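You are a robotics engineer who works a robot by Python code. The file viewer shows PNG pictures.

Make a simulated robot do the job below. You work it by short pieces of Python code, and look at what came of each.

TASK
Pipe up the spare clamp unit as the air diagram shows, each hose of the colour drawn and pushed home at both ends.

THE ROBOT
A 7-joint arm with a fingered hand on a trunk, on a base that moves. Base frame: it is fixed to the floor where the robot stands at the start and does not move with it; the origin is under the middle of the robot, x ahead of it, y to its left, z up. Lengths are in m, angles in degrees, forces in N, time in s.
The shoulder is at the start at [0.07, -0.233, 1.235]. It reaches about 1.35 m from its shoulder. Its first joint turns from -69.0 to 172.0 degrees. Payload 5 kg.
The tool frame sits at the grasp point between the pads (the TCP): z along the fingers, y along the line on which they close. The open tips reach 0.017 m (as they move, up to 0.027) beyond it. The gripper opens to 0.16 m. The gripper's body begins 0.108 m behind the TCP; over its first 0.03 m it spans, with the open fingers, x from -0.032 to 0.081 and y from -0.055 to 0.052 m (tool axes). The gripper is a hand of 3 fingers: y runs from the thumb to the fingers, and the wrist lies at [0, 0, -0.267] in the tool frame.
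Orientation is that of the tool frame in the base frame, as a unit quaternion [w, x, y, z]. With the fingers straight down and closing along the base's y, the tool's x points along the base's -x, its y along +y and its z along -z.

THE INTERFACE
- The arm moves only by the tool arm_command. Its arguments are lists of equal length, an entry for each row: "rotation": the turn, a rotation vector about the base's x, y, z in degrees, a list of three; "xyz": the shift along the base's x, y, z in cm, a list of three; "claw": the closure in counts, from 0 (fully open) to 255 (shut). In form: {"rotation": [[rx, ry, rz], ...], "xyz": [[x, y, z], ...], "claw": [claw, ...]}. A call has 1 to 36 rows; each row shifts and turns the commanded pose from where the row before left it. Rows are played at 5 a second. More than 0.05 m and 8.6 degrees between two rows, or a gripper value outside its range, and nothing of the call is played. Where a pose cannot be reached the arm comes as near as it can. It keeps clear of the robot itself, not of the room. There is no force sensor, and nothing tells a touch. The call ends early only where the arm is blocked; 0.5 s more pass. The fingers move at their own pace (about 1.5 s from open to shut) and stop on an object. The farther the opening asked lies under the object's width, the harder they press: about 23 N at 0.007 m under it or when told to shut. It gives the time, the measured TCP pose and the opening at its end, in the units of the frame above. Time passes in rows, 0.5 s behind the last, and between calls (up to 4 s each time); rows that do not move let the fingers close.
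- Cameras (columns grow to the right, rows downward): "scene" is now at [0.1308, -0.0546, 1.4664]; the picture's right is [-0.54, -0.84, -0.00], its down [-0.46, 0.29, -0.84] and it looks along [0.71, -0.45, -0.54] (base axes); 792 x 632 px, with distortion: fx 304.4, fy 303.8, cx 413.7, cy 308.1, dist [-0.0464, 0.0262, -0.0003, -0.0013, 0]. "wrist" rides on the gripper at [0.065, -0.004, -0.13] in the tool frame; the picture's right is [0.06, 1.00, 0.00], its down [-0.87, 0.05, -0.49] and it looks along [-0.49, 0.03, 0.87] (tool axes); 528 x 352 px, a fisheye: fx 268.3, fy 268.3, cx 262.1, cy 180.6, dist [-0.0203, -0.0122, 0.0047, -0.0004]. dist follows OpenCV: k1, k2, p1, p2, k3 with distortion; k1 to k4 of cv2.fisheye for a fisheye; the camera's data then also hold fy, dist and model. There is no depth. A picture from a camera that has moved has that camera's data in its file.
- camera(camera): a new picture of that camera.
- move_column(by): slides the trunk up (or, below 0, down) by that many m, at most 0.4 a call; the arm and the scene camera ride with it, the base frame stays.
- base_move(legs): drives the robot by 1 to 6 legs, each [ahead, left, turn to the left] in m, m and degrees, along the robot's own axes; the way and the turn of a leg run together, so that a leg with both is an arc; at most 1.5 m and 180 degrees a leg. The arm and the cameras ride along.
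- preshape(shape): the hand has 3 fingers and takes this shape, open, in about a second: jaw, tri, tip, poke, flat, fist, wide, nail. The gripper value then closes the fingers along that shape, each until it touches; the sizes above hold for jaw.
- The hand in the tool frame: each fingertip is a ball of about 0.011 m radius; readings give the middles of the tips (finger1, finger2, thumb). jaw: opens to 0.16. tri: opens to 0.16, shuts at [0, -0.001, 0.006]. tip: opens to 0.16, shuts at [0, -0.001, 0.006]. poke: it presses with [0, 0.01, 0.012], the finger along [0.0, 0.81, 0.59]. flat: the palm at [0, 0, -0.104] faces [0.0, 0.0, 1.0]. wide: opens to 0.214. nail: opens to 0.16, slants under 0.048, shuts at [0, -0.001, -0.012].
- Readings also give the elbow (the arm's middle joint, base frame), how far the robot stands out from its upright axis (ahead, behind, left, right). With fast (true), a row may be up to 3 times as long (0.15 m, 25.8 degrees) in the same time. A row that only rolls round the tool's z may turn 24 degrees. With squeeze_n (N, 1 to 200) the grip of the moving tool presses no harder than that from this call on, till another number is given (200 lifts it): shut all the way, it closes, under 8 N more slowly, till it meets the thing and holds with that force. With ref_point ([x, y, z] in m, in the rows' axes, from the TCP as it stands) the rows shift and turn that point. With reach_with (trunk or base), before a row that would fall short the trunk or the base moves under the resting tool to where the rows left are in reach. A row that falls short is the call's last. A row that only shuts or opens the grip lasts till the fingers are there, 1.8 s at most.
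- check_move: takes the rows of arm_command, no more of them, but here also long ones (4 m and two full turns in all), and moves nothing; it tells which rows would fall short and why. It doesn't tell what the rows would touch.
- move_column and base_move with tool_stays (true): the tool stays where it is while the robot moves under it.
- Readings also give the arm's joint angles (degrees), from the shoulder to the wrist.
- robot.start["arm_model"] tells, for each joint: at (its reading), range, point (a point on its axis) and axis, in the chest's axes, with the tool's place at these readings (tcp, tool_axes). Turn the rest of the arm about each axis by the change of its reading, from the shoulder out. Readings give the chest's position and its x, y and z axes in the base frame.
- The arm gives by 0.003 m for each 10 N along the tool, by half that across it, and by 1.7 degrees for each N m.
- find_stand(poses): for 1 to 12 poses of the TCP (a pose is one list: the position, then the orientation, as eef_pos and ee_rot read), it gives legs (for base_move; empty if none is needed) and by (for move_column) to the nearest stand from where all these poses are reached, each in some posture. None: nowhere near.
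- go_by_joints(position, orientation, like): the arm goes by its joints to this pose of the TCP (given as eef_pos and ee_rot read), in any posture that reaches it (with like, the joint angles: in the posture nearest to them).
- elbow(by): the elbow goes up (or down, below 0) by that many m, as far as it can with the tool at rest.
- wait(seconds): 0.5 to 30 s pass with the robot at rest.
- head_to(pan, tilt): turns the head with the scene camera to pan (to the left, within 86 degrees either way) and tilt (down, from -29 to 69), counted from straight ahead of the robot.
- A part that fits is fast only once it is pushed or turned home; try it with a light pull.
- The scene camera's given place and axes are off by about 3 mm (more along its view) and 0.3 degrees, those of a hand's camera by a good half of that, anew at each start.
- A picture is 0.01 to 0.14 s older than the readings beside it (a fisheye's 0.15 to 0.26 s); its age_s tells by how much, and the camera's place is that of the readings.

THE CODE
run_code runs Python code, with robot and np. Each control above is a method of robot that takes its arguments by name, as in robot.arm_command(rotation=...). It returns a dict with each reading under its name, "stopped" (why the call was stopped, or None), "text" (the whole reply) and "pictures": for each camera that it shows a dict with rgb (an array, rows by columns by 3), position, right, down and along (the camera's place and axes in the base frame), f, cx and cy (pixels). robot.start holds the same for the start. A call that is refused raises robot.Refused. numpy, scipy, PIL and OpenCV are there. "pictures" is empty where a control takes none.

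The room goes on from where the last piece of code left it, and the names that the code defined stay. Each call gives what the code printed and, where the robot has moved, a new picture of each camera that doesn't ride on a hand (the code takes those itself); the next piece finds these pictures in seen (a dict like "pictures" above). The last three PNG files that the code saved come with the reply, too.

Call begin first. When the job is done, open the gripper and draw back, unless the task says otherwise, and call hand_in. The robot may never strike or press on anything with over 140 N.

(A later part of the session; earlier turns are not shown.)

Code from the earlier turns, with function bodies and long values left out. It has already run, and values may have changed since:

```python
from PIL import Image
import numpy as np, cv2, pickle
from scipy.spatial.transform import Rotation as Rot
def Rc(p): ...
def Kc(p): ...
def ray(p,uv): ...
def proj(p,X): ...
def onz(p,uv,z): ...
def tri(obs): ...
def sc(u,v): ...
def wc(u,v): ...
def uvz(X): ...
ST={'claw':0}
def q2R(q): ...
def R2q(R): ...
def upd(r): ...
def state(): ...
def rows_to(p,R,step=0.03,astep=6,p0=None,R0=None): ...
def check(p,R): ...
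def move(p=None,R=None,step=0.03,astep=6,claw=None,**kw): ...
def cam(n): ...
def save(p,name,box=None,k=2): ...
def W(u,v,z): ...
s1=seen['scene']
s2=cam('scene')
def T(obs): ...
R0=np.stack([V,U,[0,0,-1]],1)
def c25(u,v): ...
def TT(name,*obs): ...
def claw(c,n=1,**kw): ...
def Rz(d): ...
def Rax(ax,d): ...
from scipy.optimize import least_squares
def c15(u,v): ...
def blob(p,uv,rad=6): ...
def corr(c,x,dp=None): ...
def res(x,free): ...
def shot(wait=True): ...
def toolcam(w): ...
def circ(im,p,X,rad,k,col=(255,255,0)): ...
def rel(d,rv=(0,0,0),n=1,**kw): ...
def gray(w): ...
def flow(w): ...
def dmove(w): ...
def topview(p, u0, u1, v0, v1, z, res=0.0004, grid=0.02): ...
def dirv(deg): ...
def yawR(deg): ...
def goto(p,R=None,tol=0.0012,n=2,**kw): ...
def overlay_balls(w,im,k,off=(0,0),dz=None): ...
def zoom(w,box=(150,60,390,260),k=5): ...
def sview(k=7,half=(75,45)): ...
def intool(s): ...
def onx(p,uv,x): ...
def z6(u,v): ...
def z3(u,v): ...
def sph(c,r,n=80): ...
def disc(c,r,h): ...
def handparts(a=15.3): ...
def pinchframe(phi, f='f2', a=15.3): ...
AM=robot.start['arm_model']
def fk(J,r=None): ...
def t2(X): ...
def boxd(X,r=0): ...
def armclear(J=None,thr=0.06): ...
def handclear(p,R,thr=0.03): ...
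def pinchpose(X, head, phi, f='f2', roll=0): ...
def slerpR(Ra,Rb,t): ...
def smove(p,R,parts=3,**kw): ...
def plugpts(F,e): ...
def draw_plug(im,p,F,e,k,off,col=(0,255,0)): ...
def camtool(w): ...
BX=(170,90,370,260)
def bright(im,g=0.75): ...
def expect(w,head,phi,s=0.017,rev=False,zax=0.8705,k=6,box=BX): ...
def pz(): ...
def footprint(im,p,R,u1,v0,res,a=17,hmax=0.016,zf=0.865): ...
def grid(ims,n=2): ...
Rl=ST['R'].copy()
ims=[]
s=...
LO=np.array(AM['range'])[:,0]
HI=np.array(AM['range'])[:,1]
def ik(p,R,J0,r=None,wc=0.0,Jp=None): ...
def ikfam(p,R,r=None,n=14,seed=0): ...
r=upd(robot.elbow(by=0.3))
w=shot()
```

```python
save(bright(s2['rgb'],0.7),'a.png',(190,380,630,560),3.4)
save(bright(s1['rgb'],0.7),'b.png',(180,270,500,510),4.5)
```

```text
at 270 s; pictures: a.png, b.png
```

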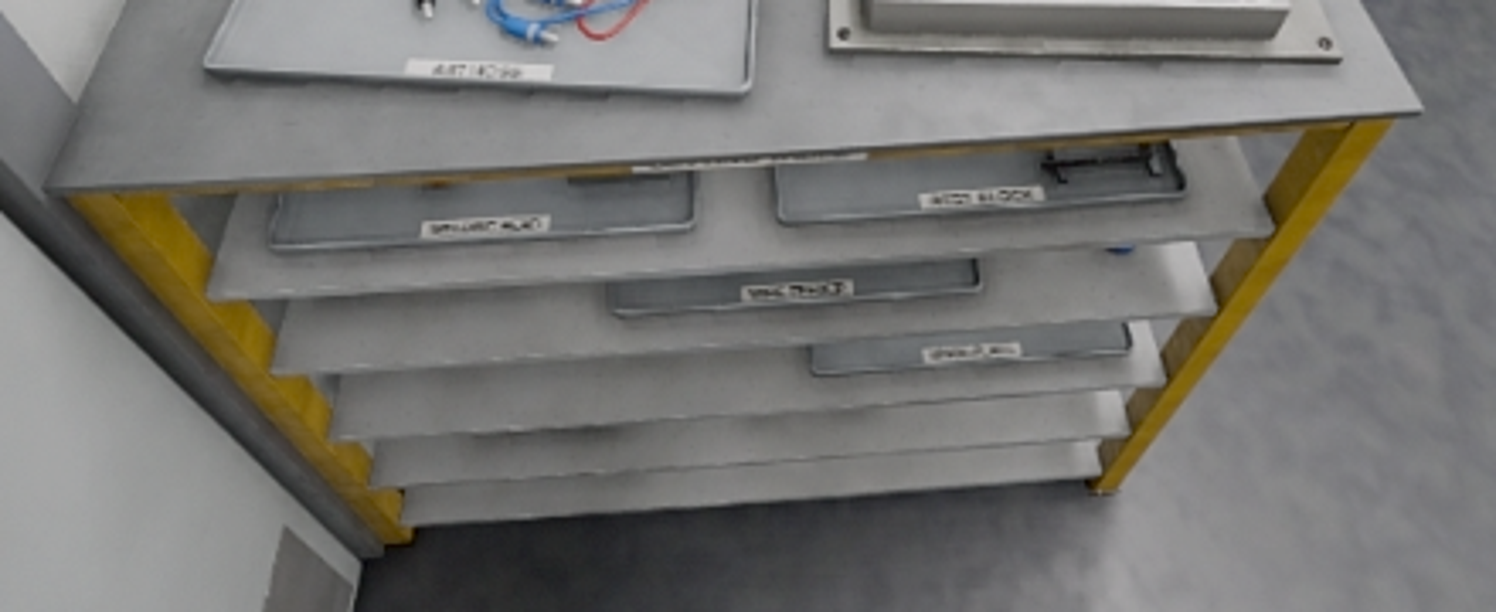

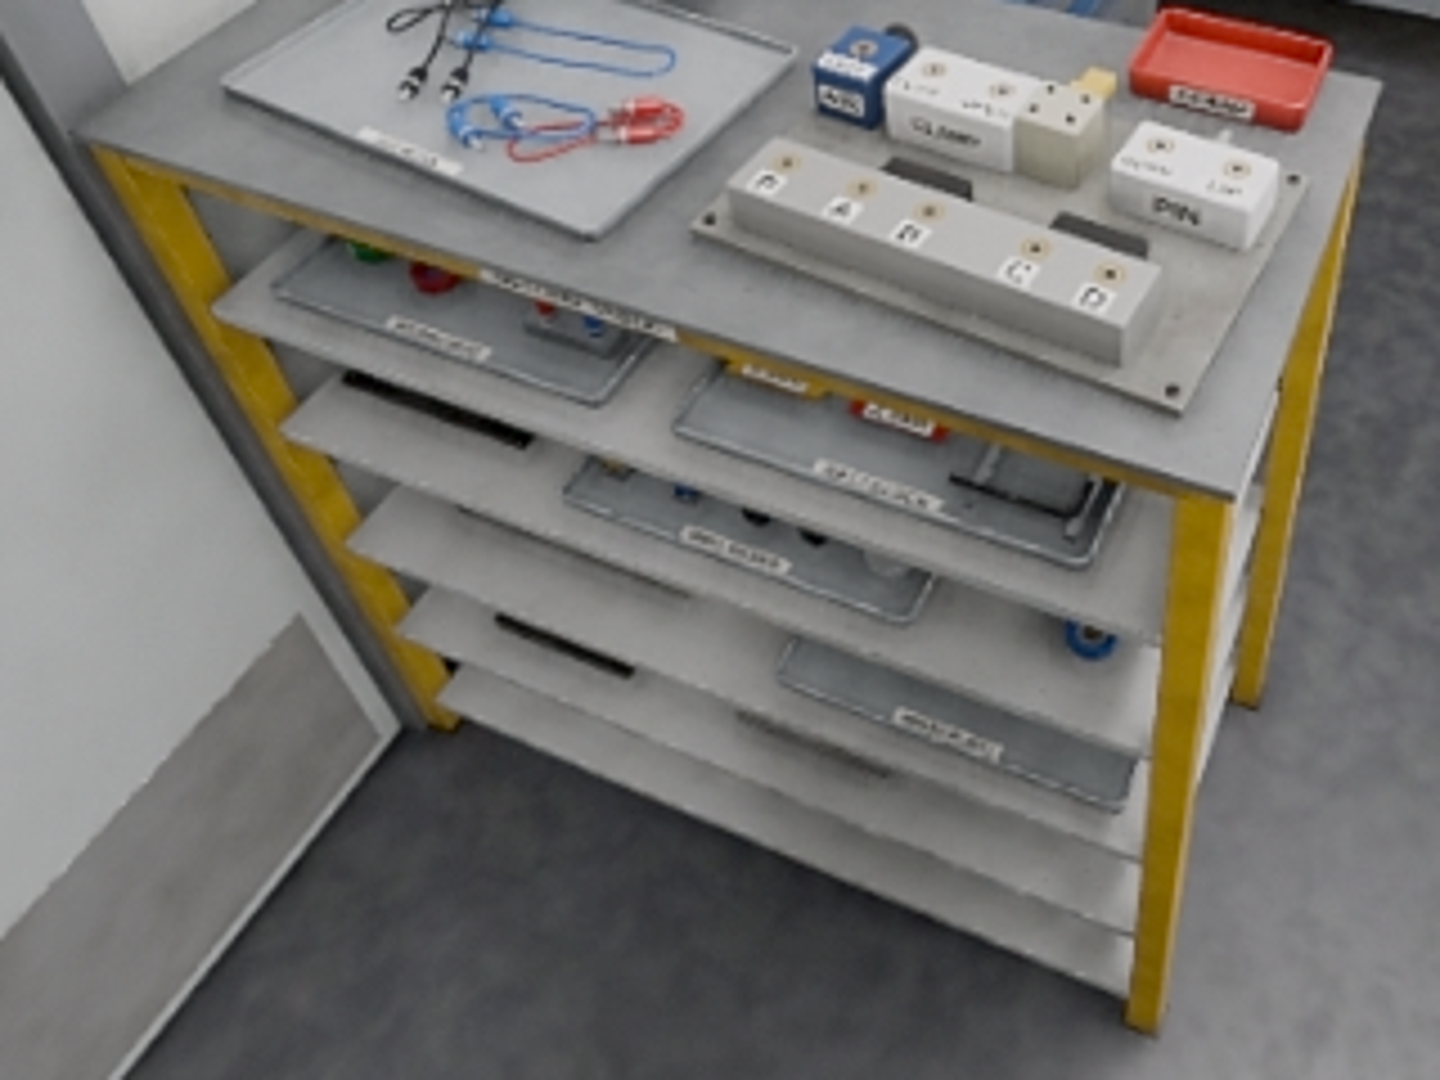

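```python
pinchframe.__defaults__=('f2',12.8); handparts.__defaults__=(12.8,)
def plugpts(F,e):
    e=e/np.linalg.norm(e); a=np.cross(e,[0.13,0.31,0.94]); a/=np.linalg.norm(a); b=np.cross(e,a)
    t=np.linspace(0,2*np.pi,32); ring=lambda s,r: F-e*s/1000+r/1000*(np.outer(np.cos(t),a)+np.outer(np.sin(t),b))
    return {'pin':np.vstack([ring(-13,2.4),ring(0,2.5)]),'body':np.vstack([ring(0,6.2),ring(21,5.8),ring(24,4.9),ring(26,2.5)]),'band':np.vstack([ring(2.5,6.7),ring(6.5,6.7)])}
for phi in (60,63,66):
  for roll in (0,2,4):
    p,R=pinchpose(W(1.187,-0.0962,0.8765),9,phi,roll=roll)
    print(phi,roll,{k:round(float((p+v@R.T)[:,2].min()-0.865)*1000,1) for k,v in handparts().items() if k in('f2tip','f2nail','ttip','tnail','tdj','tmj','f2dj','palm')})
p,R=pinchpose(W(1.163,-0.1505,0.8765),9,63,roll=3)
im=topview(w,1.04,1.28,-0.24,-0.02,0.871,0.00022,0.02); footprint(im,p,R,1.28,-0.24,0.00022,a=15.5); Image.fromarray(im).save('a.png')
print(handclear(p,R,0.05)); J,e_=ik(p,R,[89,26,-112,113,-9,11,136]); print(J,e_,armclear(J,0.1))
```

```text
60 0 {'f2tip': 1.5, 'f2nail': 0.3, 'f2dj': 13.6, 'ttip': 1.0, 'tnail': -1.4, 'tdj': 0.1, 'tmj': 3.1, 'palm': 32.2}
60 2 {'f2tip': 1.0, 'f2nail': -0.2, 'f2dj': 12.5, 'ttip': 1.5, 'tnail': -0.8, 'tdj': 1.1, 'tmj': 4.8, 'palm': 33.2}
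60 4 {'f2tip': 0.5, 'f2nail': -0.8, 'f2dj': 11.5, 'ttip': 2.1, 'tnail': -0.3, 'tdj': 2.0, 'tmj': 6.5, 'palm': 34.1}
63 0 {'f2tip': 1.5, 'f2nail': 0.8, 'f2dj': 13.0, 'ttip': 1.0, 'tnail': -0.9, 'tdj': -1.1, 'tmj': 0.1, 'palm': 25.7}
63 2 {'f2tip': 1.0, 'f2nail': 0.2, 'f2dj': 11.9, 'ttip': 1.6, 'tnail': -0.4, 'tdj': -0.1, 'tmj': 1.8, 'palm': 26.7}
63 4 {'f2tip': 0.5, 'f2nail': -0.4, 'f2dj': 10.9, 'ttip': 2.1, 'tnail': 0.2, 'tdj': 0.9, 'tmj': 3.6, 'palm': 27.7}
66 0 {'f2tip': 1.5, 'f2nail': 1.2, 'f2dj': 12.4, 'ttip': 1.0, 'tnail': -0.5, 'tdj': -2.2, 'tmj': -2.8, 'palm': 19.2}
66 2 {'f2tip': 1.0, 'f2nail': 0.7, 'f2dj': 11.3, 'ttip': 1.5, 'tnail': 0.1, 'tdj': -1.2, 'tmj': -1.1, 'palm': 20.2}
66 4 {'f2tip': 0.5, 'f2nail': 0.1, 'f2dj': 10.3, 'ttip': 2.1, 'tnail': 0.7, 'tdj': -0.2, 'tmj': 0.7, 'palm': 21.2}
{'table': (0.003, 'tnail')}
[  89.0708   30.0484 -112.5689  111.2841   -8.5457   11.5387  135.8738] 6.997650323503841e-06 {'shelf': 0.046, 'card': 0.084, 'table': 0.09, 'manifold': 0.081, 'blocks': 0.046}
at 270 s; pictures: a.png
```

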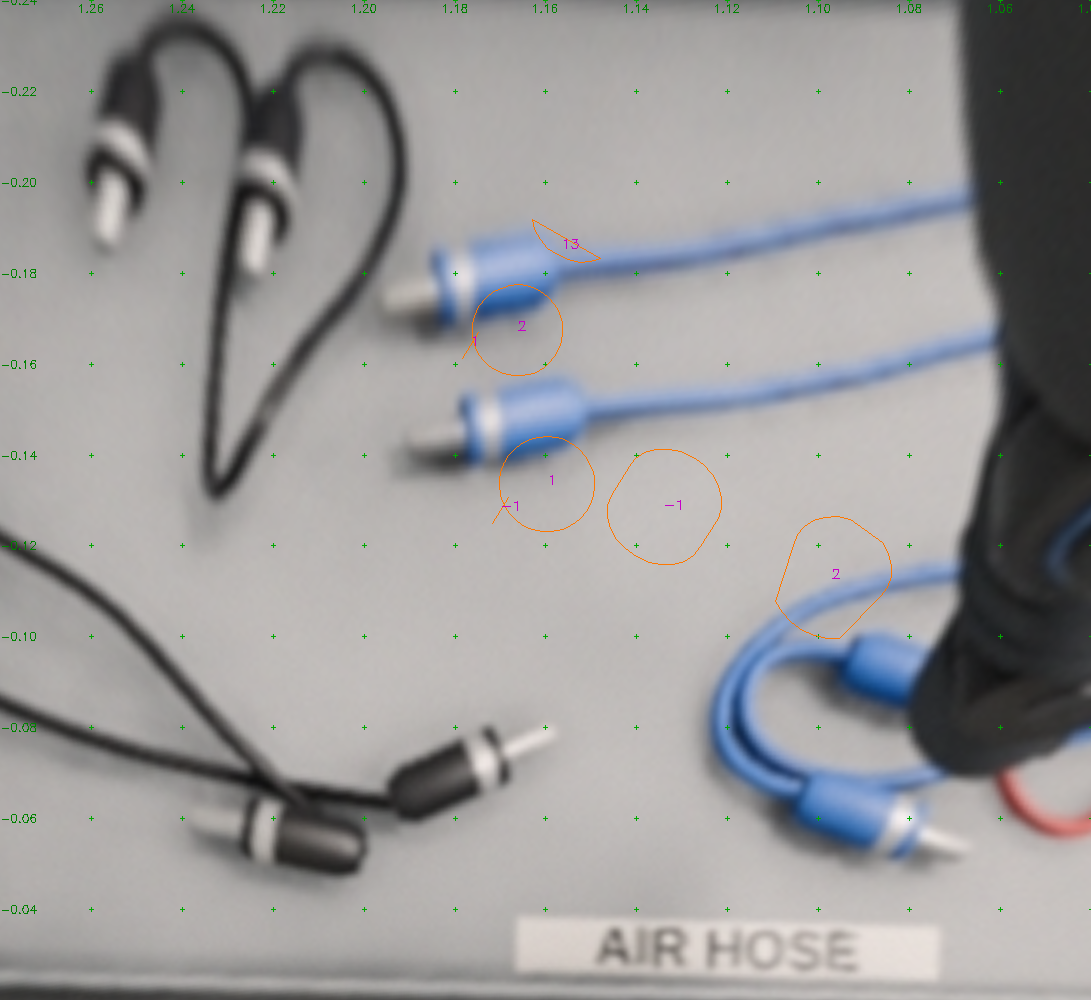

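```python
move(W(1.15,-0.08,0.98),R0,claw=236)
PHI=61; c,e,l,n=pinchframe(PHI)
p,R=pinchpose(W(1.162,-0.1505,0.94),9,PHI,roll=3)
smove(p,R,parts=3,astep=8)
p,R=pinchpose(W(1.162,-0.1505,0.897),9,PHI,roll=3)
smove(p,R,parts=1,step=0.015); print(armclear(thr=0.1))
w=shot(); Image.fromarray(expect(w,9,PHI,0.017,zax=0.871)).save('a.png'); print(w['tips'])
```

```text
at [ 1.0399 -0.4987  0.9808] err mm [-0.8 -2.8  0.8] deg 0.4 w 0.1108 J [131.2, -5.5, -120.3, 111.1, -43.8, 26.7, 118.0]
at [ 1.0338 -0.5191  0.9696] err mm [-1.2  1.  -0.5] deg 0.2 w 0.0169 J [120.7, 8.2, -118.3, 111.5, -35.4, 23.6, 127.1]
at [ 1.0301 -0.5403  0.9578] err mm [-0.1  1.2 -1.6] deg 0.5 w 0.0112 J [109.2, 20.2, -115.7, 112.6, -24.3, 18.7, 135.8]
at [ 1.0265 -0.5625  0.9497] err mm [1.2 0.4 1. ] deg 0.5 w 0.0112 J [96.3, 29.3, -112.2, 114.4, -11.0, 10.4, 142.7]
  arm near {'shelf': 0.043}
at [ 1.0252 -0.5645  0.9043] err mm [-0.1 -1.6 -1.4] deg 0.4 w 0.0112 J [93.4, 29.0, -113.7, 112.9, -9.4, 10.4, 139.5]
  arm near {'shelf': 0.042}
{'shelf': 0.042, 'card': 0.076, 'blocks': 0.075}
pinch over [ 1.1622 -0.1509  0.8965]
[[ 0.0156  0.0162  0.0062]
 [-0.015   0.0162  0.0058]
 [ 0.     -0.0179  0.0051]]
at 276 s; pictures: scene, a.png
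```

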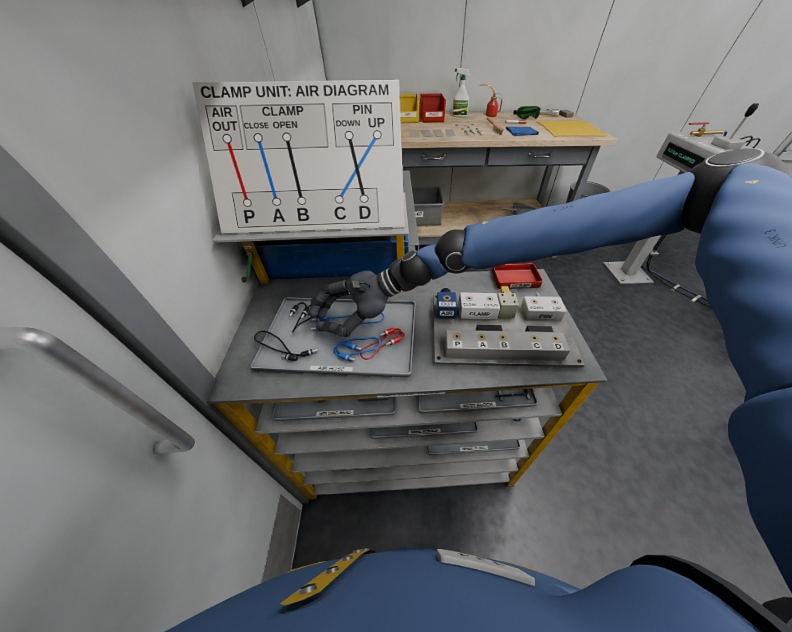

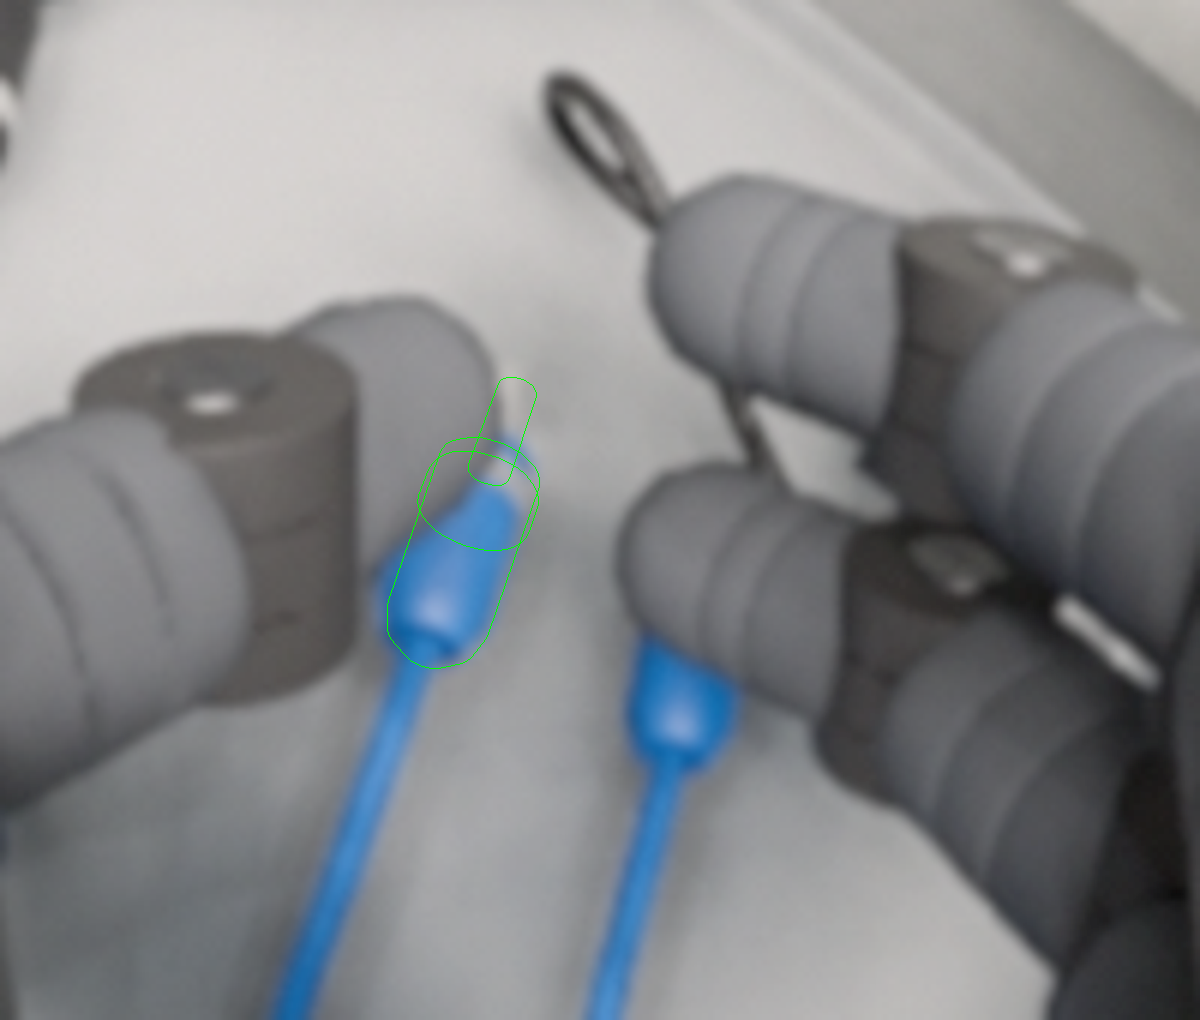

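```python
claw(241)
Ld=dirv(99)
rel(Ld*0.0018+dirv(9)*0.0005+[0,0,-0.013],n=3)
def rep(w):
    tp,tR=camtool(w); print(pz(),uvz(tp+tR@c),w['tips'][1:].ravel(),'d %.1f'%(1000*np.linalg.norm(w['tips'][1]-w['tips'][2])))
w=shot(False); rep(w); ims=[bright(zoom(w,BX,3))]
for i in range(4):
    rel([0,0,-0.0022]); w=shot(False); rep(w)
ims.append(bright(zoom(w,BX,3)))
grid(ims).save('a.png')
```

```text
claw 241 w 0.0091 [[0.0154, 0.0154, 0.0058], [-0.0151, 0.0151, 0.0063], [-0.0002, -0.0154, 0.0048]]
[ 1.1616 -0.1497  0.8823] [ 1.1616 -0.15    0.8839] [-0.0151  0.0151  0.0063 -0.0002 -0.0154  0.0048] d 34.0
[ 1.1615 -0.1501  0.8806] [ 1.1622 -0.1511  0.8805] [-0.0151  0.0151  0.0063 -0.0002 -0.0154  0.0048] d 34.0
[ 1.1622 -0.1499  0.8776] [ 1.1634 -0.1491  0.879 ] [-0.0151  0.0151  0.0063 -0.0002 -0.0154  0.0048] d 34.0
[ 1.1617 -0.1496  0.8784] [ 1.162  -0.1501  0.8782] [-0.0151  0.0151  0.0063 -0.0002 -0.0154  0.0048] d 34.0
[ 1.1626 -0.1496  0.8778] [ 1.1632 -0.1491  0.8758] [-0.0151  0.0151  0.0063 -0.0003 -0.0149  0.0039] d 33.5
at 280 s; pictures: scene, a.png
```

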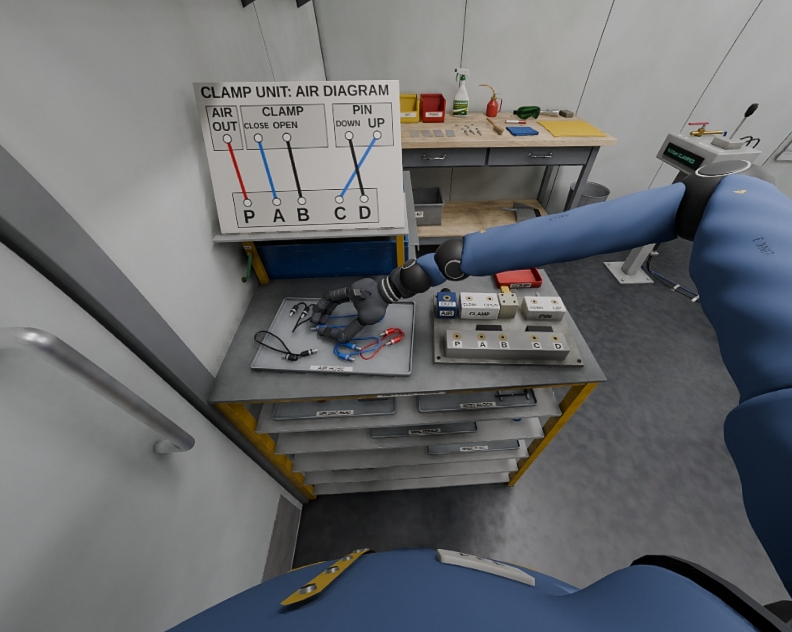

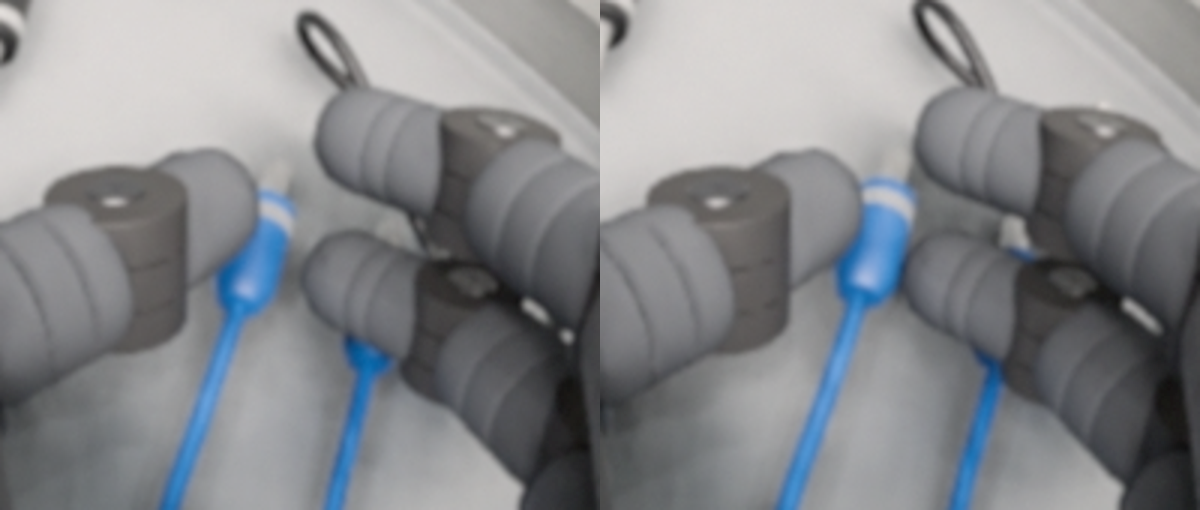

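```python
rel([0,0,-0.001])
claw(255,n=2,squeeze_n=8); w=shot(False); rep(w); ims=[bright(zoom(w,BX,3))]
rel([0,0,0.02],n=4); w=shot(False); rep(w); ims.append(bright(zoom(w,BX,3)))
claw(255,n=5,squeeze_n=15); w=shot(False); rep(w); ims.append(bright(zoom(w,BX,3)))
upd(robot.wait(seconds=5)); w=shot(False); rep(w); ims.append(bright(zoom(w,BX,3)))
grid(ims).save('a.png')
```

```text
claw 255 w 0.0025 [[0.0152, 0.0062, 0.005], [-0.0154, 0.0132, 0.0057], [-0.0004, -0.0119, 0.0036]]
[ 1.1624 -0.1502  0.8764] [ 1.1639 -0.1496  0.8758] [-0.0154  0.0132  0.0057 -0.0004 -0.0119  0.0036] d 29.3
[ 1.1612 -0.1492  0.8939] [ 1.164  -0.1492  0.8923] [-0.0148  0.0116  0.0075 -0.0001 -0.0122  0.0052] d 28.1
claw 255 w 0.0008 [[0.0151, 0.0063, 0.0045], [-0.0148, 0.0116, 0.0075], [0.0001, -0.0107, 0.0038]]
[ 1.1612 -0.1494  0.8938] [ 1.1638 -0.1492  0.8922] [-0.0148  0.0116  0.0075  0.0001 -0.0107  0.0038] d 27.1
[ 1.1611 -0.1493  0.8937] [ 1.1638 -0.1492  0.8922] [-0.0148  0.0116  0.0075  0.0006 -0.0119  0.0052] d 28.2
at 289 s; pictures: scene, a.png
```

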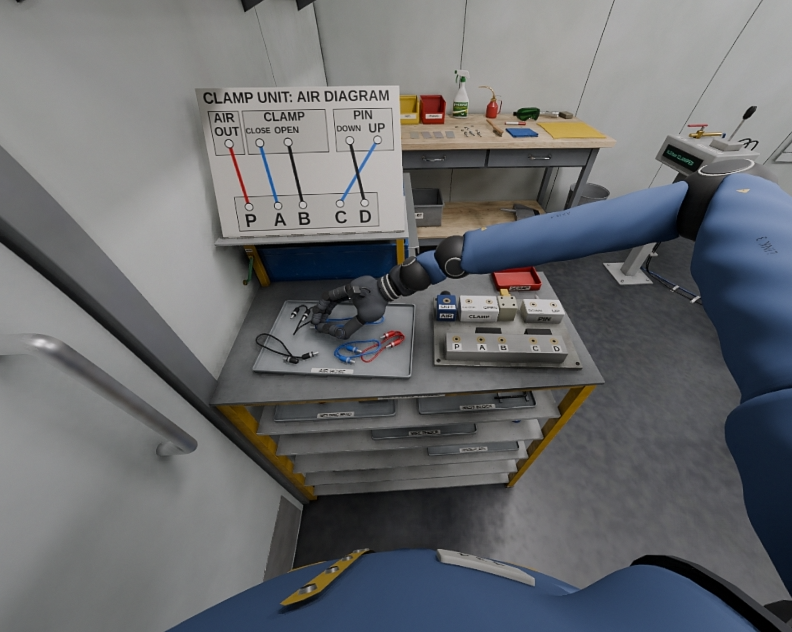

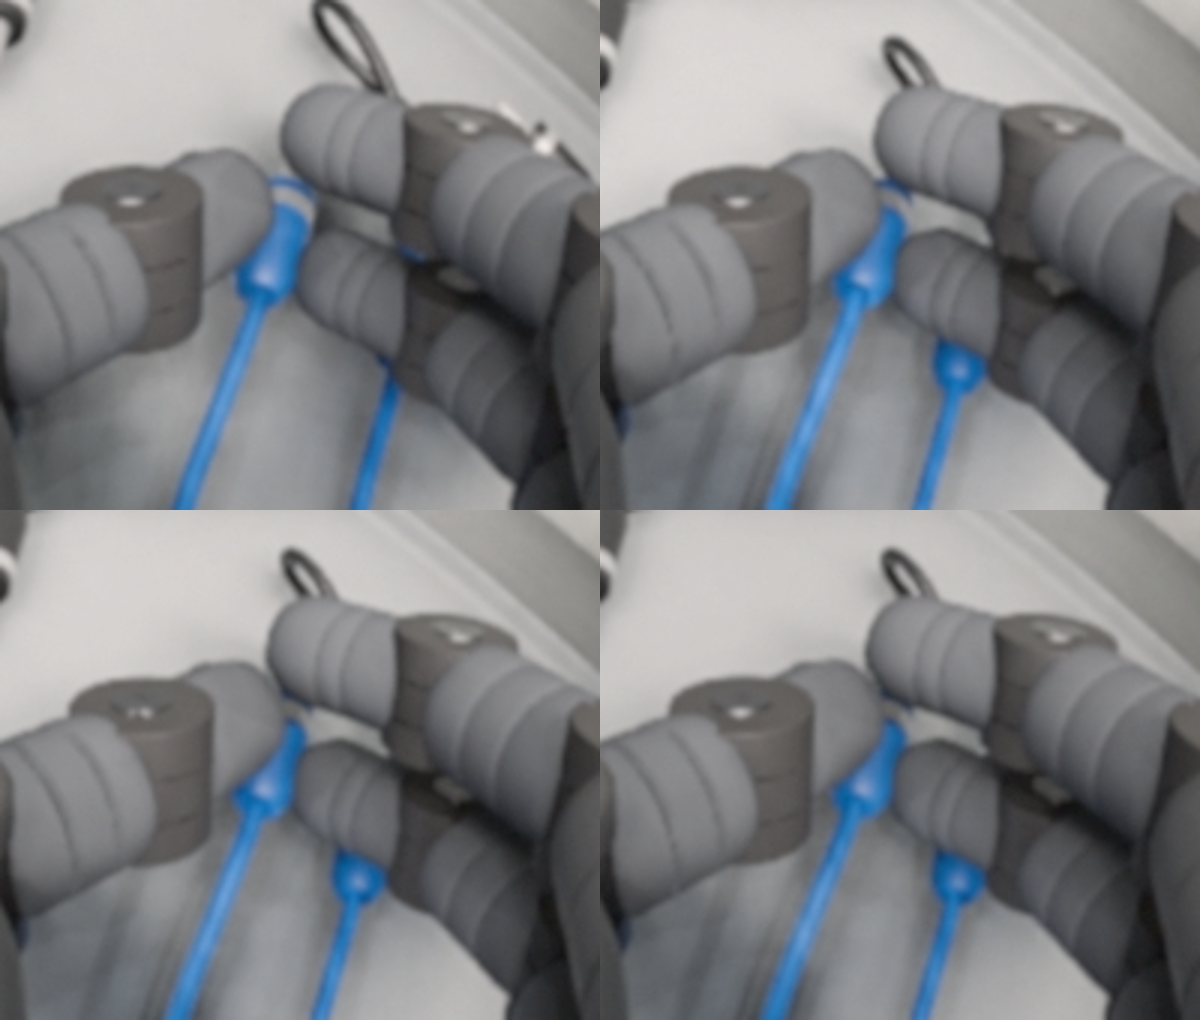

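```python
H={}  # in-hand plug model (tool frame)
def setH(phi,s=0.017,dz=0.0065,roll=3):
    c,e,l,n=pinchframe(phi); H.update(c=c,e=e,n=n,l=l,tip=c-n*dz+e*(s+0.013))
setH(PHI)
def insR(nhead):
    E=np.array([0,0,-1.]); N=dirv(nhead); e,n=H['e'],H['n']
    return np.stack([E,np.cross(N,E),N],1)@np.stack([e,np.cross(n,e),n],1).T
def tippose(X,R): return X-R@H['tip']
def tipnow(): return ST['p']+ST['R']@H['tip']
Rp=ST['R'].copy()
smove(W(1.12,-0.12,0.96),Rp,parts=1,step=0.015)
Ri=insR(150); pi_=tippose(W(1.05,-0.10,1.0),Ri)
print(check(pi_,Ri), np.degrees(Rot.from_matrix(Ri@Rp.T).magnitude()))
J=ST['r']['joint angles']
for t in (0.25,0.5,0.75,1):
    pp=ST['p']+(pi_-ST['p'])*t; RR=slerpR(Rp,Ri,t); J,e_=ik(pp,RR,J); print(t,J.round(0),round(e_,1),armclear(J),handclear(pp,RR),uvz(RR@H['e']),uvz(RR@H['n']))
w=shot(); save(w,'a.png',k=2)
```

```text
at [ 0.9984 -0.5232  0.9589] err mm [ 0.3 -1.1 -1.1] deg 0.2 w 0.0001 J [97.1, 34.5, -112.0, 119.7, -11.7, 10.3, 141.9]
every row is in reach
fingertips at the last pose, as now bent (base frame): [[0.92, -0.459, 1.02], [0.949, -0.463, 1.029], [0.926, -0.48, 1.03]] 154.89768125940503
0.25 [ 106.   31. -114.  117.  -20.   21.  110.] 0.0 {} {} [ 0.8128  0.5308 -0.24  ] [-0.0104  0.4251  0.9051]
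0.5 [ 115.   27. -116.  119.  -30.   21.   78.] 0.0 {} {} [ 0.4971  0.6388 -0.5872] [-0.2334  0.7503  0.6186]
0.75 [ 122.   25. -116.  125.  -37.   13.   48.] 0.0 {} {} [ 0.1797  0.4315 -0.8841] [-0.5675  0.7795  0.2651]
1 [ 128.   25. -117.  133.  -39.   -2.   19.] 0.0 {} {} [ 0. -0. -1.] [-0.866  0.5   -0.   ]
at 291 s; pictures: scene, a.png
```

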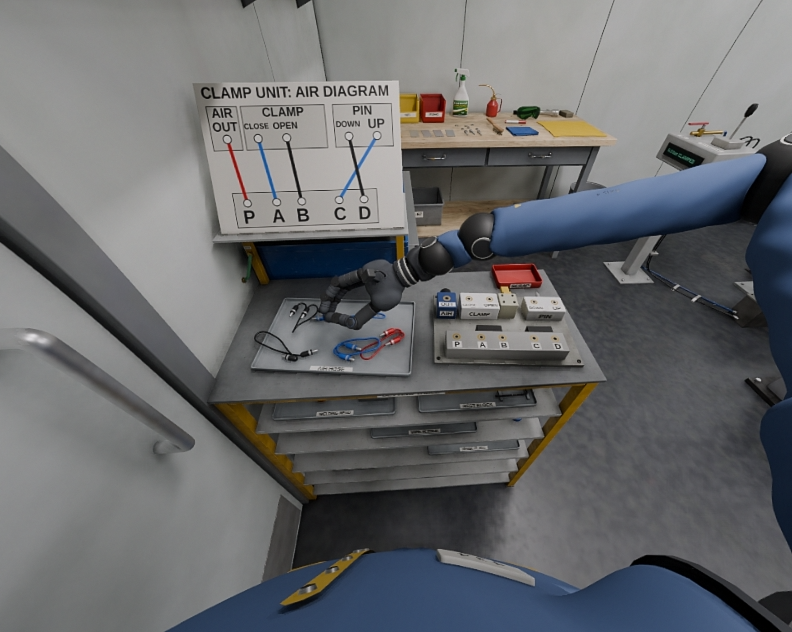

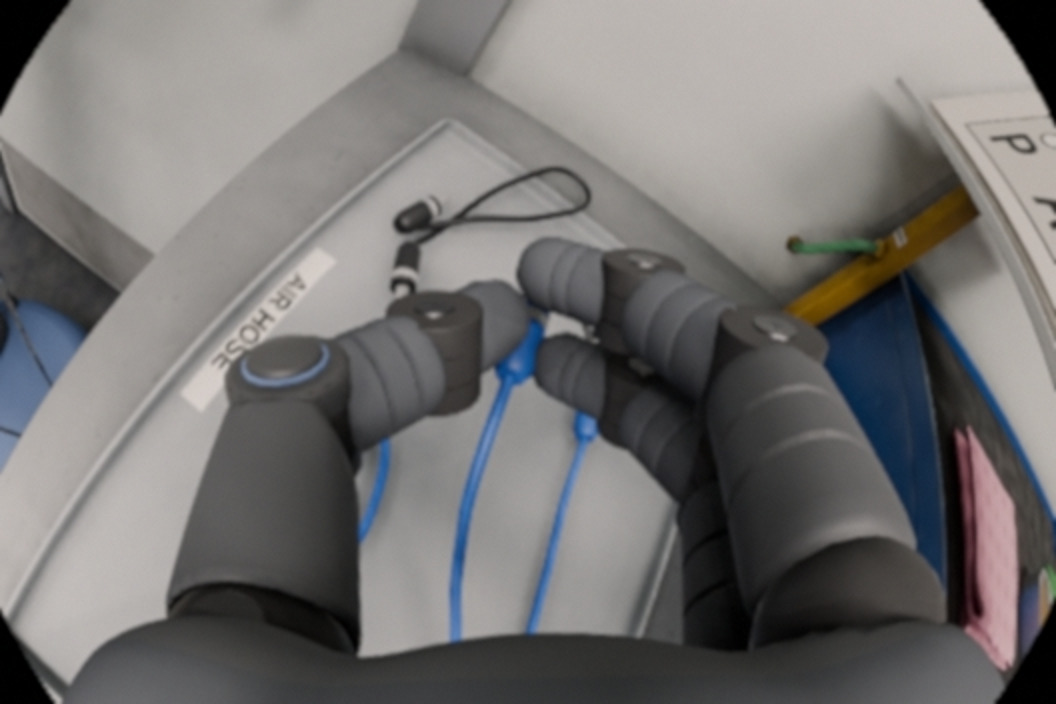

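```python
smove(pi_,Ri,parts=2,astep=5,step=0.015)
w=shot(); ims=[bright(zoom(w,BX,3))]; print(w['tips'])
s=cam('scene'); save(bright(s['rgb']),'b.png',(230,200,530,400),4)
smove(tippose(W(1.08,-0.13,1.12),Ri),Ri,parts=1,step=0.012)
w=shot(); ims.append(bright(zoom(w,BX,3))); print(w['tips'])
s=cam('scene'); save(bright(s['rgb']),'c.png',(230,200,530,400),4)
grid(ims).save('a.png')
```

```text
at [ 0.9643 -0.4962  0.9968] err mm [ 1.1 -0.7  1.8] deg 0.2 w 0.0001 J [119.5, 24.8, -121.6, 119.5, -23.4, 21.3, 80.7]
at [ 0.9295 -0.4665  1.0319] err mm [1.1 1.6 0.6] deg 0.5 w 0.0001 J [134.8, 20.6, -124.9, 133.6, -30.1, -1.6, 20.2]
[[ 0.0159  0.0052  0.0048]
 [-0.0147  0.0044  0.0041]
 [ 0.0004 -0.0065  0.0029]]
at [ 0.9433 -0.5085  1.1509] err mm [-2.  -1.5 -0.4] deg 0.2 w 0.0001 J [142.0, 21.0, -119.5, 125.8, -33.0, 12.7, 22.3]
[[ 0.0159  0.0052  0.0048]
 [-0.0147  0.0044  0.0041]
 [ 0.0004 -0.0065  0.0029]]
at 302 s; pictures: scene, b.png, c.png, a.png
```

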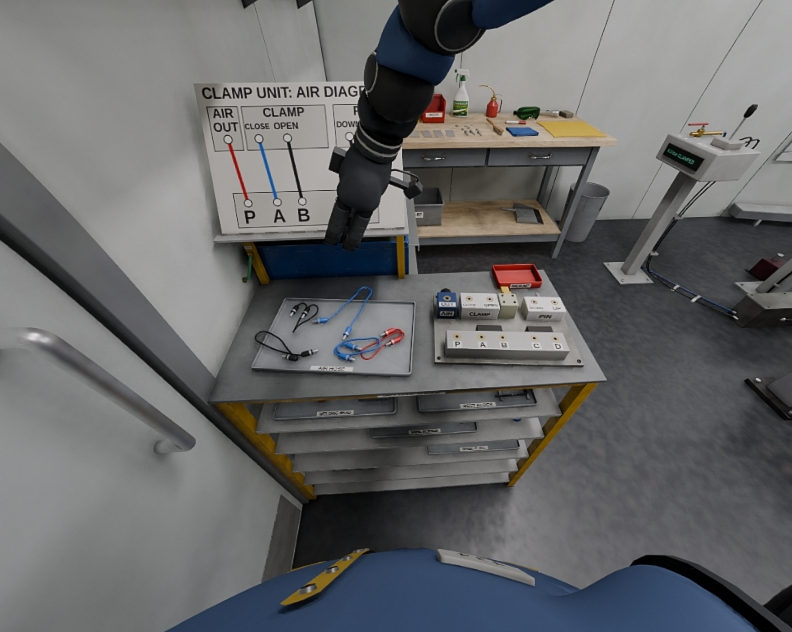

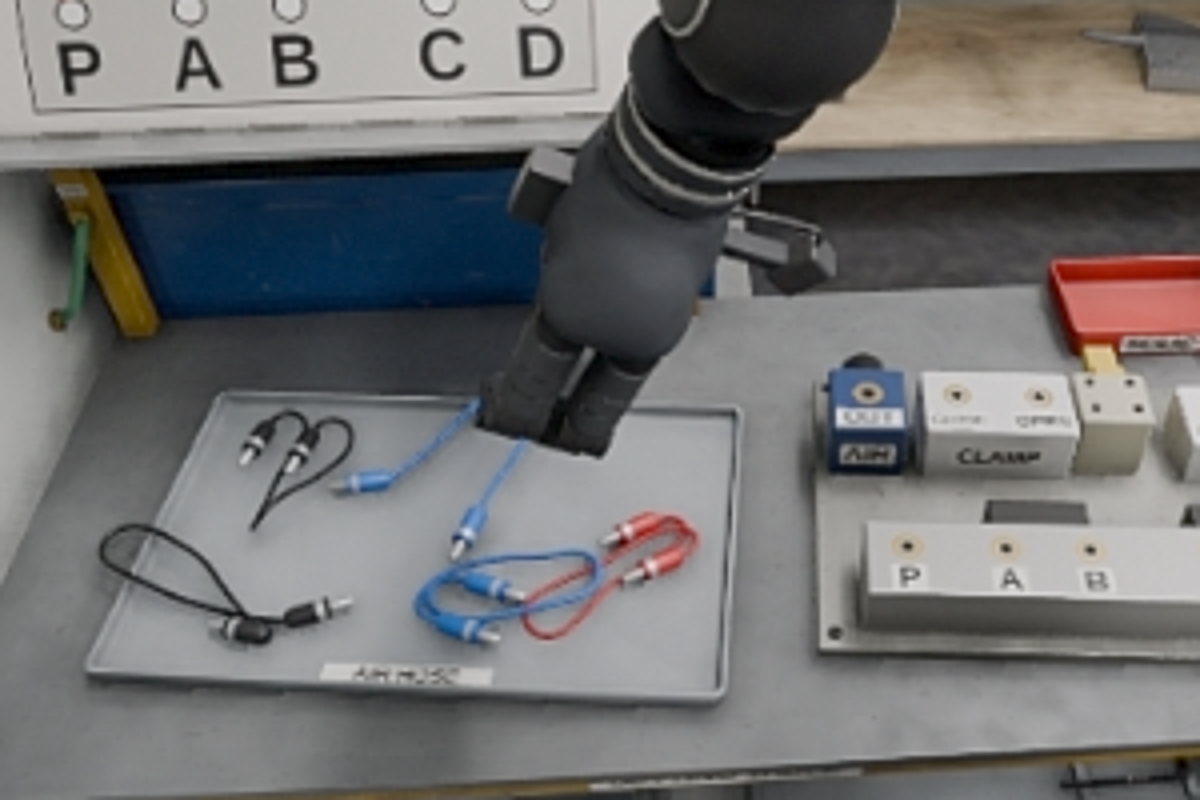

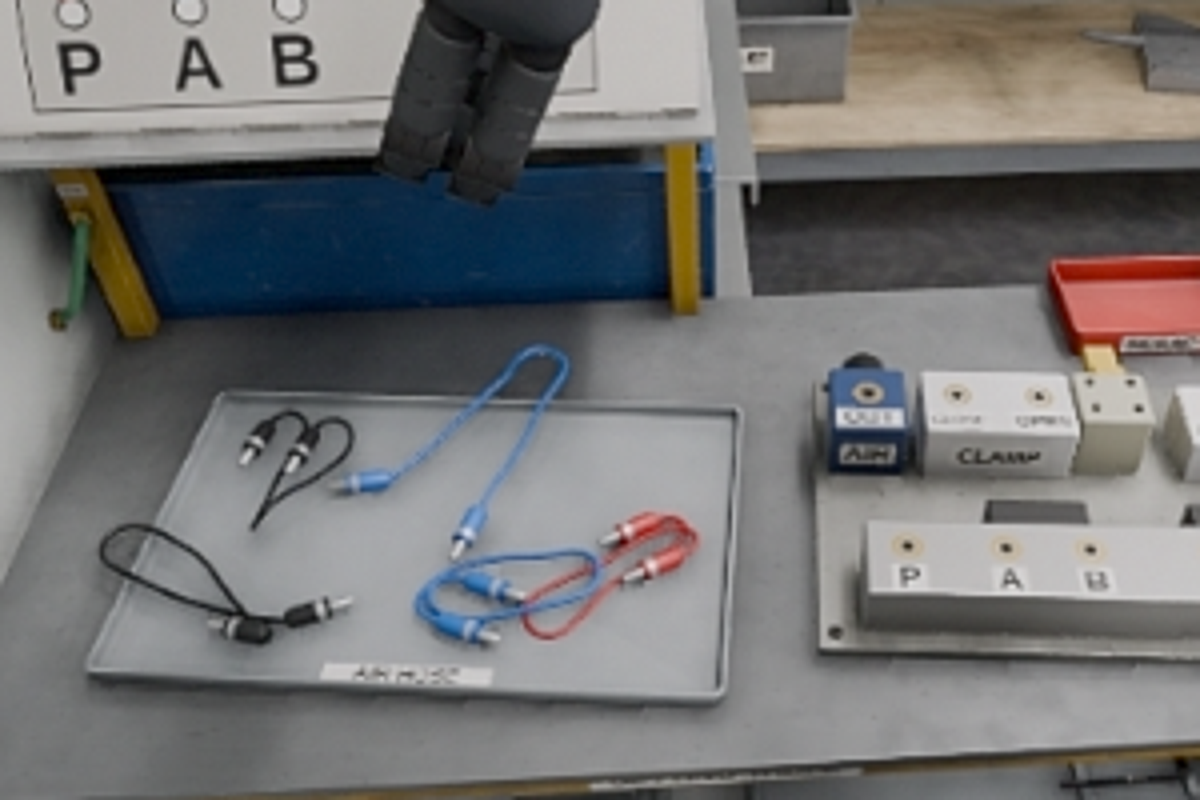

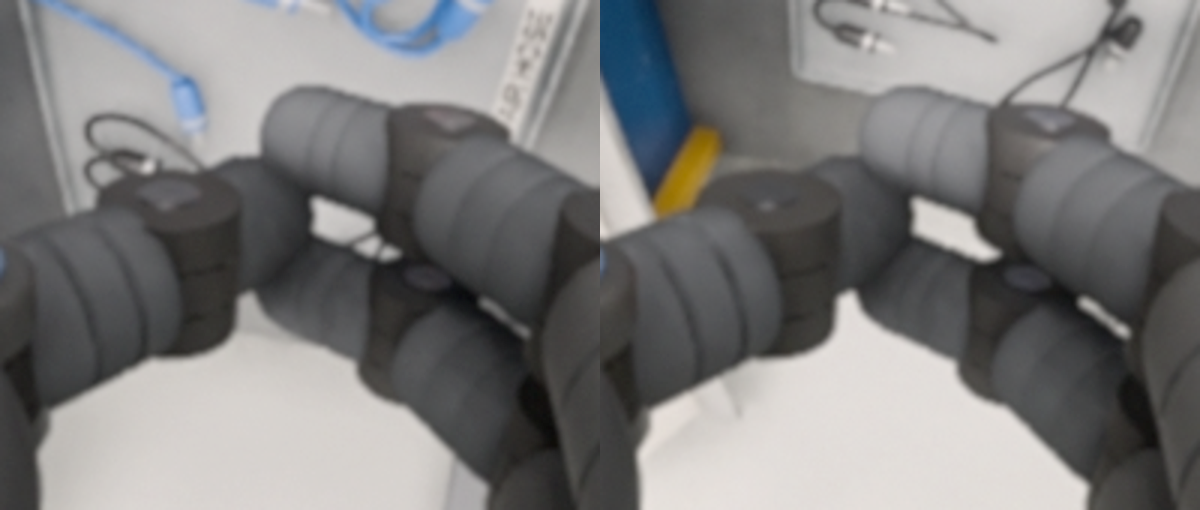

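```python
smove(W(1.10,-0.06,0.98),R0,parts=2,astep=8,claw=0)
def look(u,v,z=0.93,R=None):
    move(W(u,v,z),R0 if R is None else R); robot.wait(seconds=0.5); return shot()
wa=look(1.12,-0.08,0.95); wb=look(1.20,-0.10,0.93)
Image.fromarray(topview(wa,0.92,1.34,-0.30,0.02,0.871,0.00033,0.02)).save('a.png')
Image.fromarray(topview(wb,1.04,1.34,-0.28,0.0,0.871,0.00027,0.02)).save('b.png')
```

```text
at [ 0.9719 -0.4837  1.0656] err mm [-0.5  0.1  0.2] deg 0.5 w 0.1596 J [138.5, 7.9, -117.2, 124.2, -44.0, 14.3, 74.1]
at [ 1.0027 -0.4576  0.9802] err mm [1.2 1.4 0.2] deg 0.5 w 0.1593 J [128.9, 0.9, -116.0, 117.6, -50.0, 23.3, 117.1]
at [ 1.0132 -0.4851  0.9519] err mm [ 0.5 -0.2  1.9] deg 0.4 w 0.1593 J [126.3, -2.1, -118.0, 113.3, -49.8, 22.7, 115.7]
at [ 1.081  -0.5333  0.929 ] err mm [ 1.1 -0.5 -1. ] deg 0.3 w 0.1593 J [123.4, -9.7, -118.2, 103.1, -50.0, 24.7, 114.6]
at 310 s; pictures: scene, a.png, b.png
```

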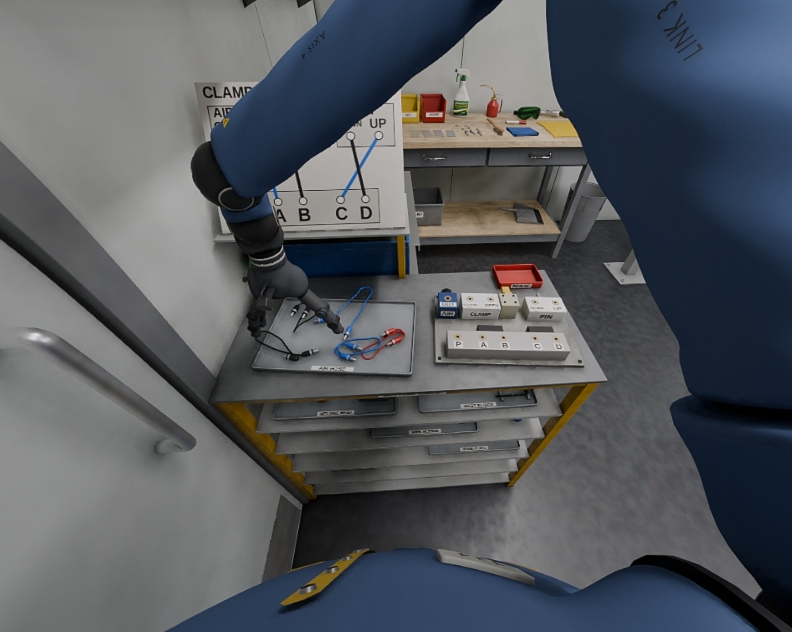

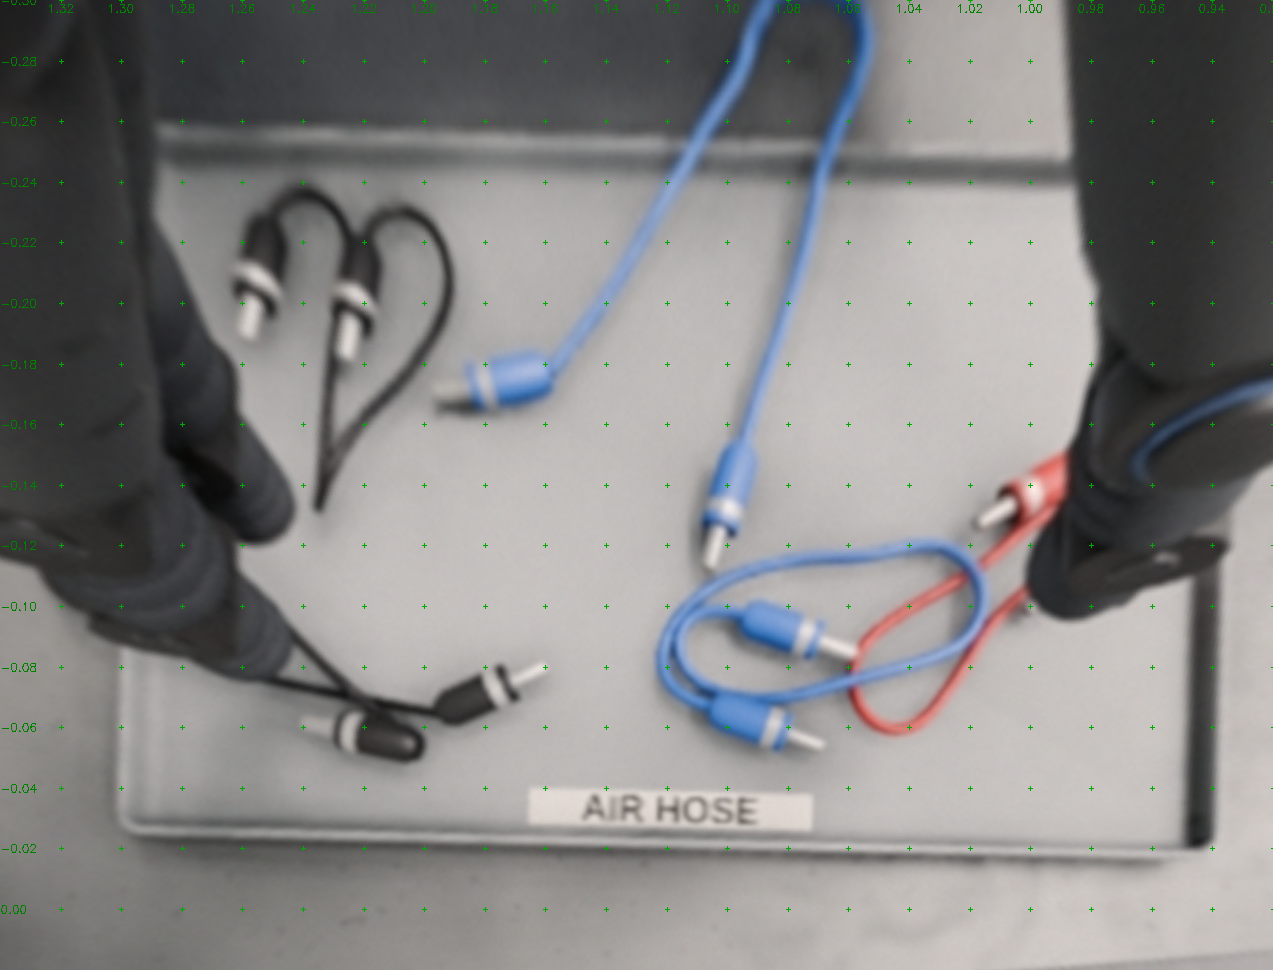

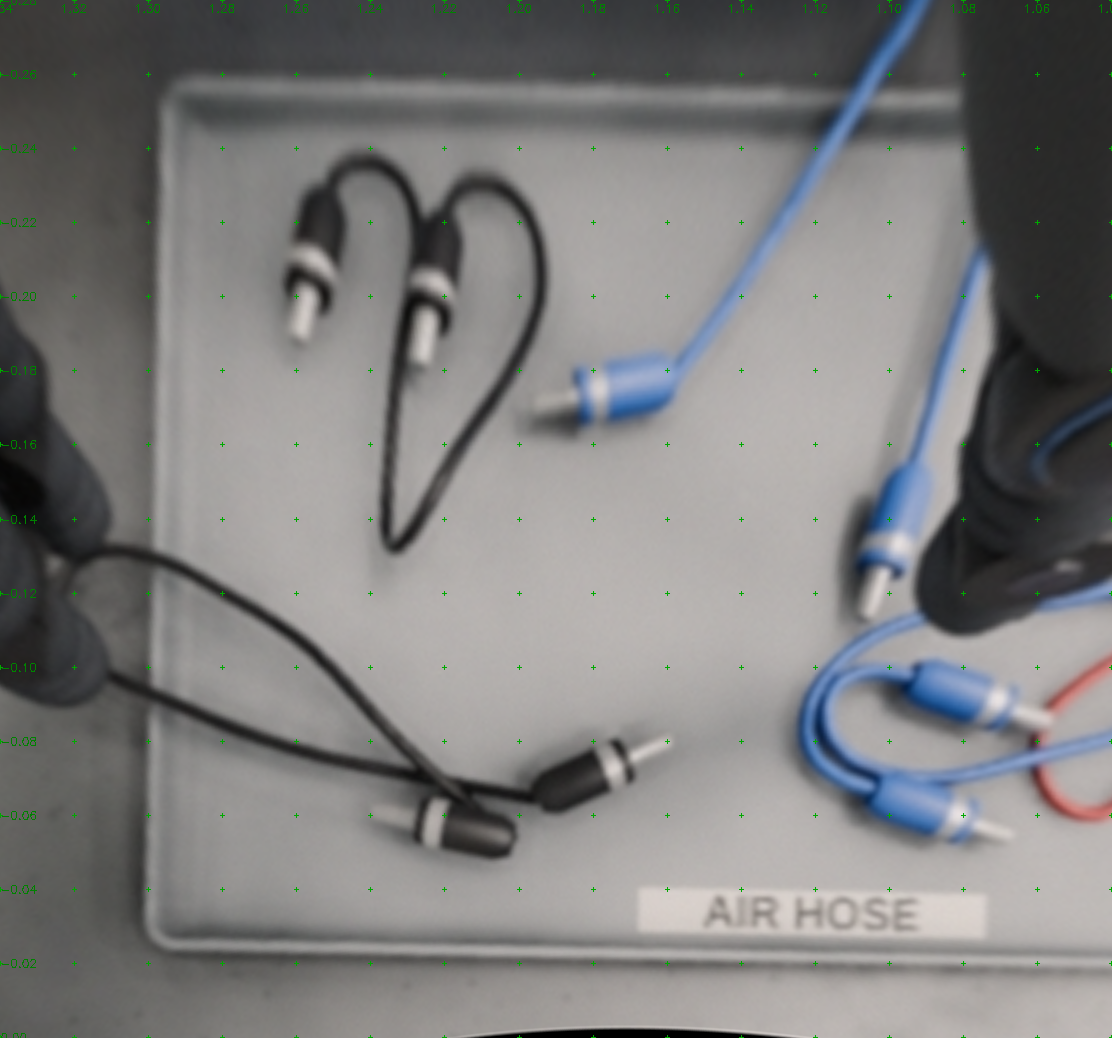

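```python
upd(robot.preshape(shape='nail')); ST['claw']=0
claw(226,squeeze_n=5)
RA=yawR(-16.5)
goto(W(1.098,-0.139,0.92),RA,n=0)
goto(W(1.098,-0.139,0.889),RA,n=1,step=0.015)
def expectA(w,xf=0.013,sign=1,zax=0.871,k=6,box=BX):
    tp,tR=camtool(w); X=tp+tR@np.array([0,-0.0008,0]); X[2]=zax; E=tR[:,0]*sign; E[2]=0
    im=bright(zoom(w,box,k)); draw_plug(im,w,X+E*xf,E,k,box[:2]); print('tcp over',uvz(tp)); return im
w=shot(); Image.fromarray(expectA(w)).save('a.png'); print(w['tips'])
Image.fromarray(topview(w,1.04,1.16,-0.19,-0.09,0.871,0.00012,0.01)).save('b.png')
```

```text
claw 226 w 0.0184 [[0.0148, 0.0189, -0.0116], [-0.0148, 0.0193, -0.0125], [0.0003, -0.0211, -0.0139]]
at [ 0.9683 -0.5316  0.9189] err mm [-2.4  0.1 -1.1] deg 0.7 w 0.0192 J [121.9, 0.7, -121.2, 109.0, -50.8, 20.6, 124.1]
at [ 0.9705 -0.5313  0.8885] err mm [-0.2  0.4 -0.5] deg 0.2 w 0.0192 J [120.0, -0.5, -122.6, 108.5, -50.2, 18.8, 124.8]
tcp over [ 1.0998 -0.1392  0.8894]
[[ 0.0146  0.0198 -0.0119]
 [-0.0159  0.0207 -0.0121]
 [ 0.0003 -0.0214 -0.0128]]
at 316 s; pictures: scene, a.png, b.png
```

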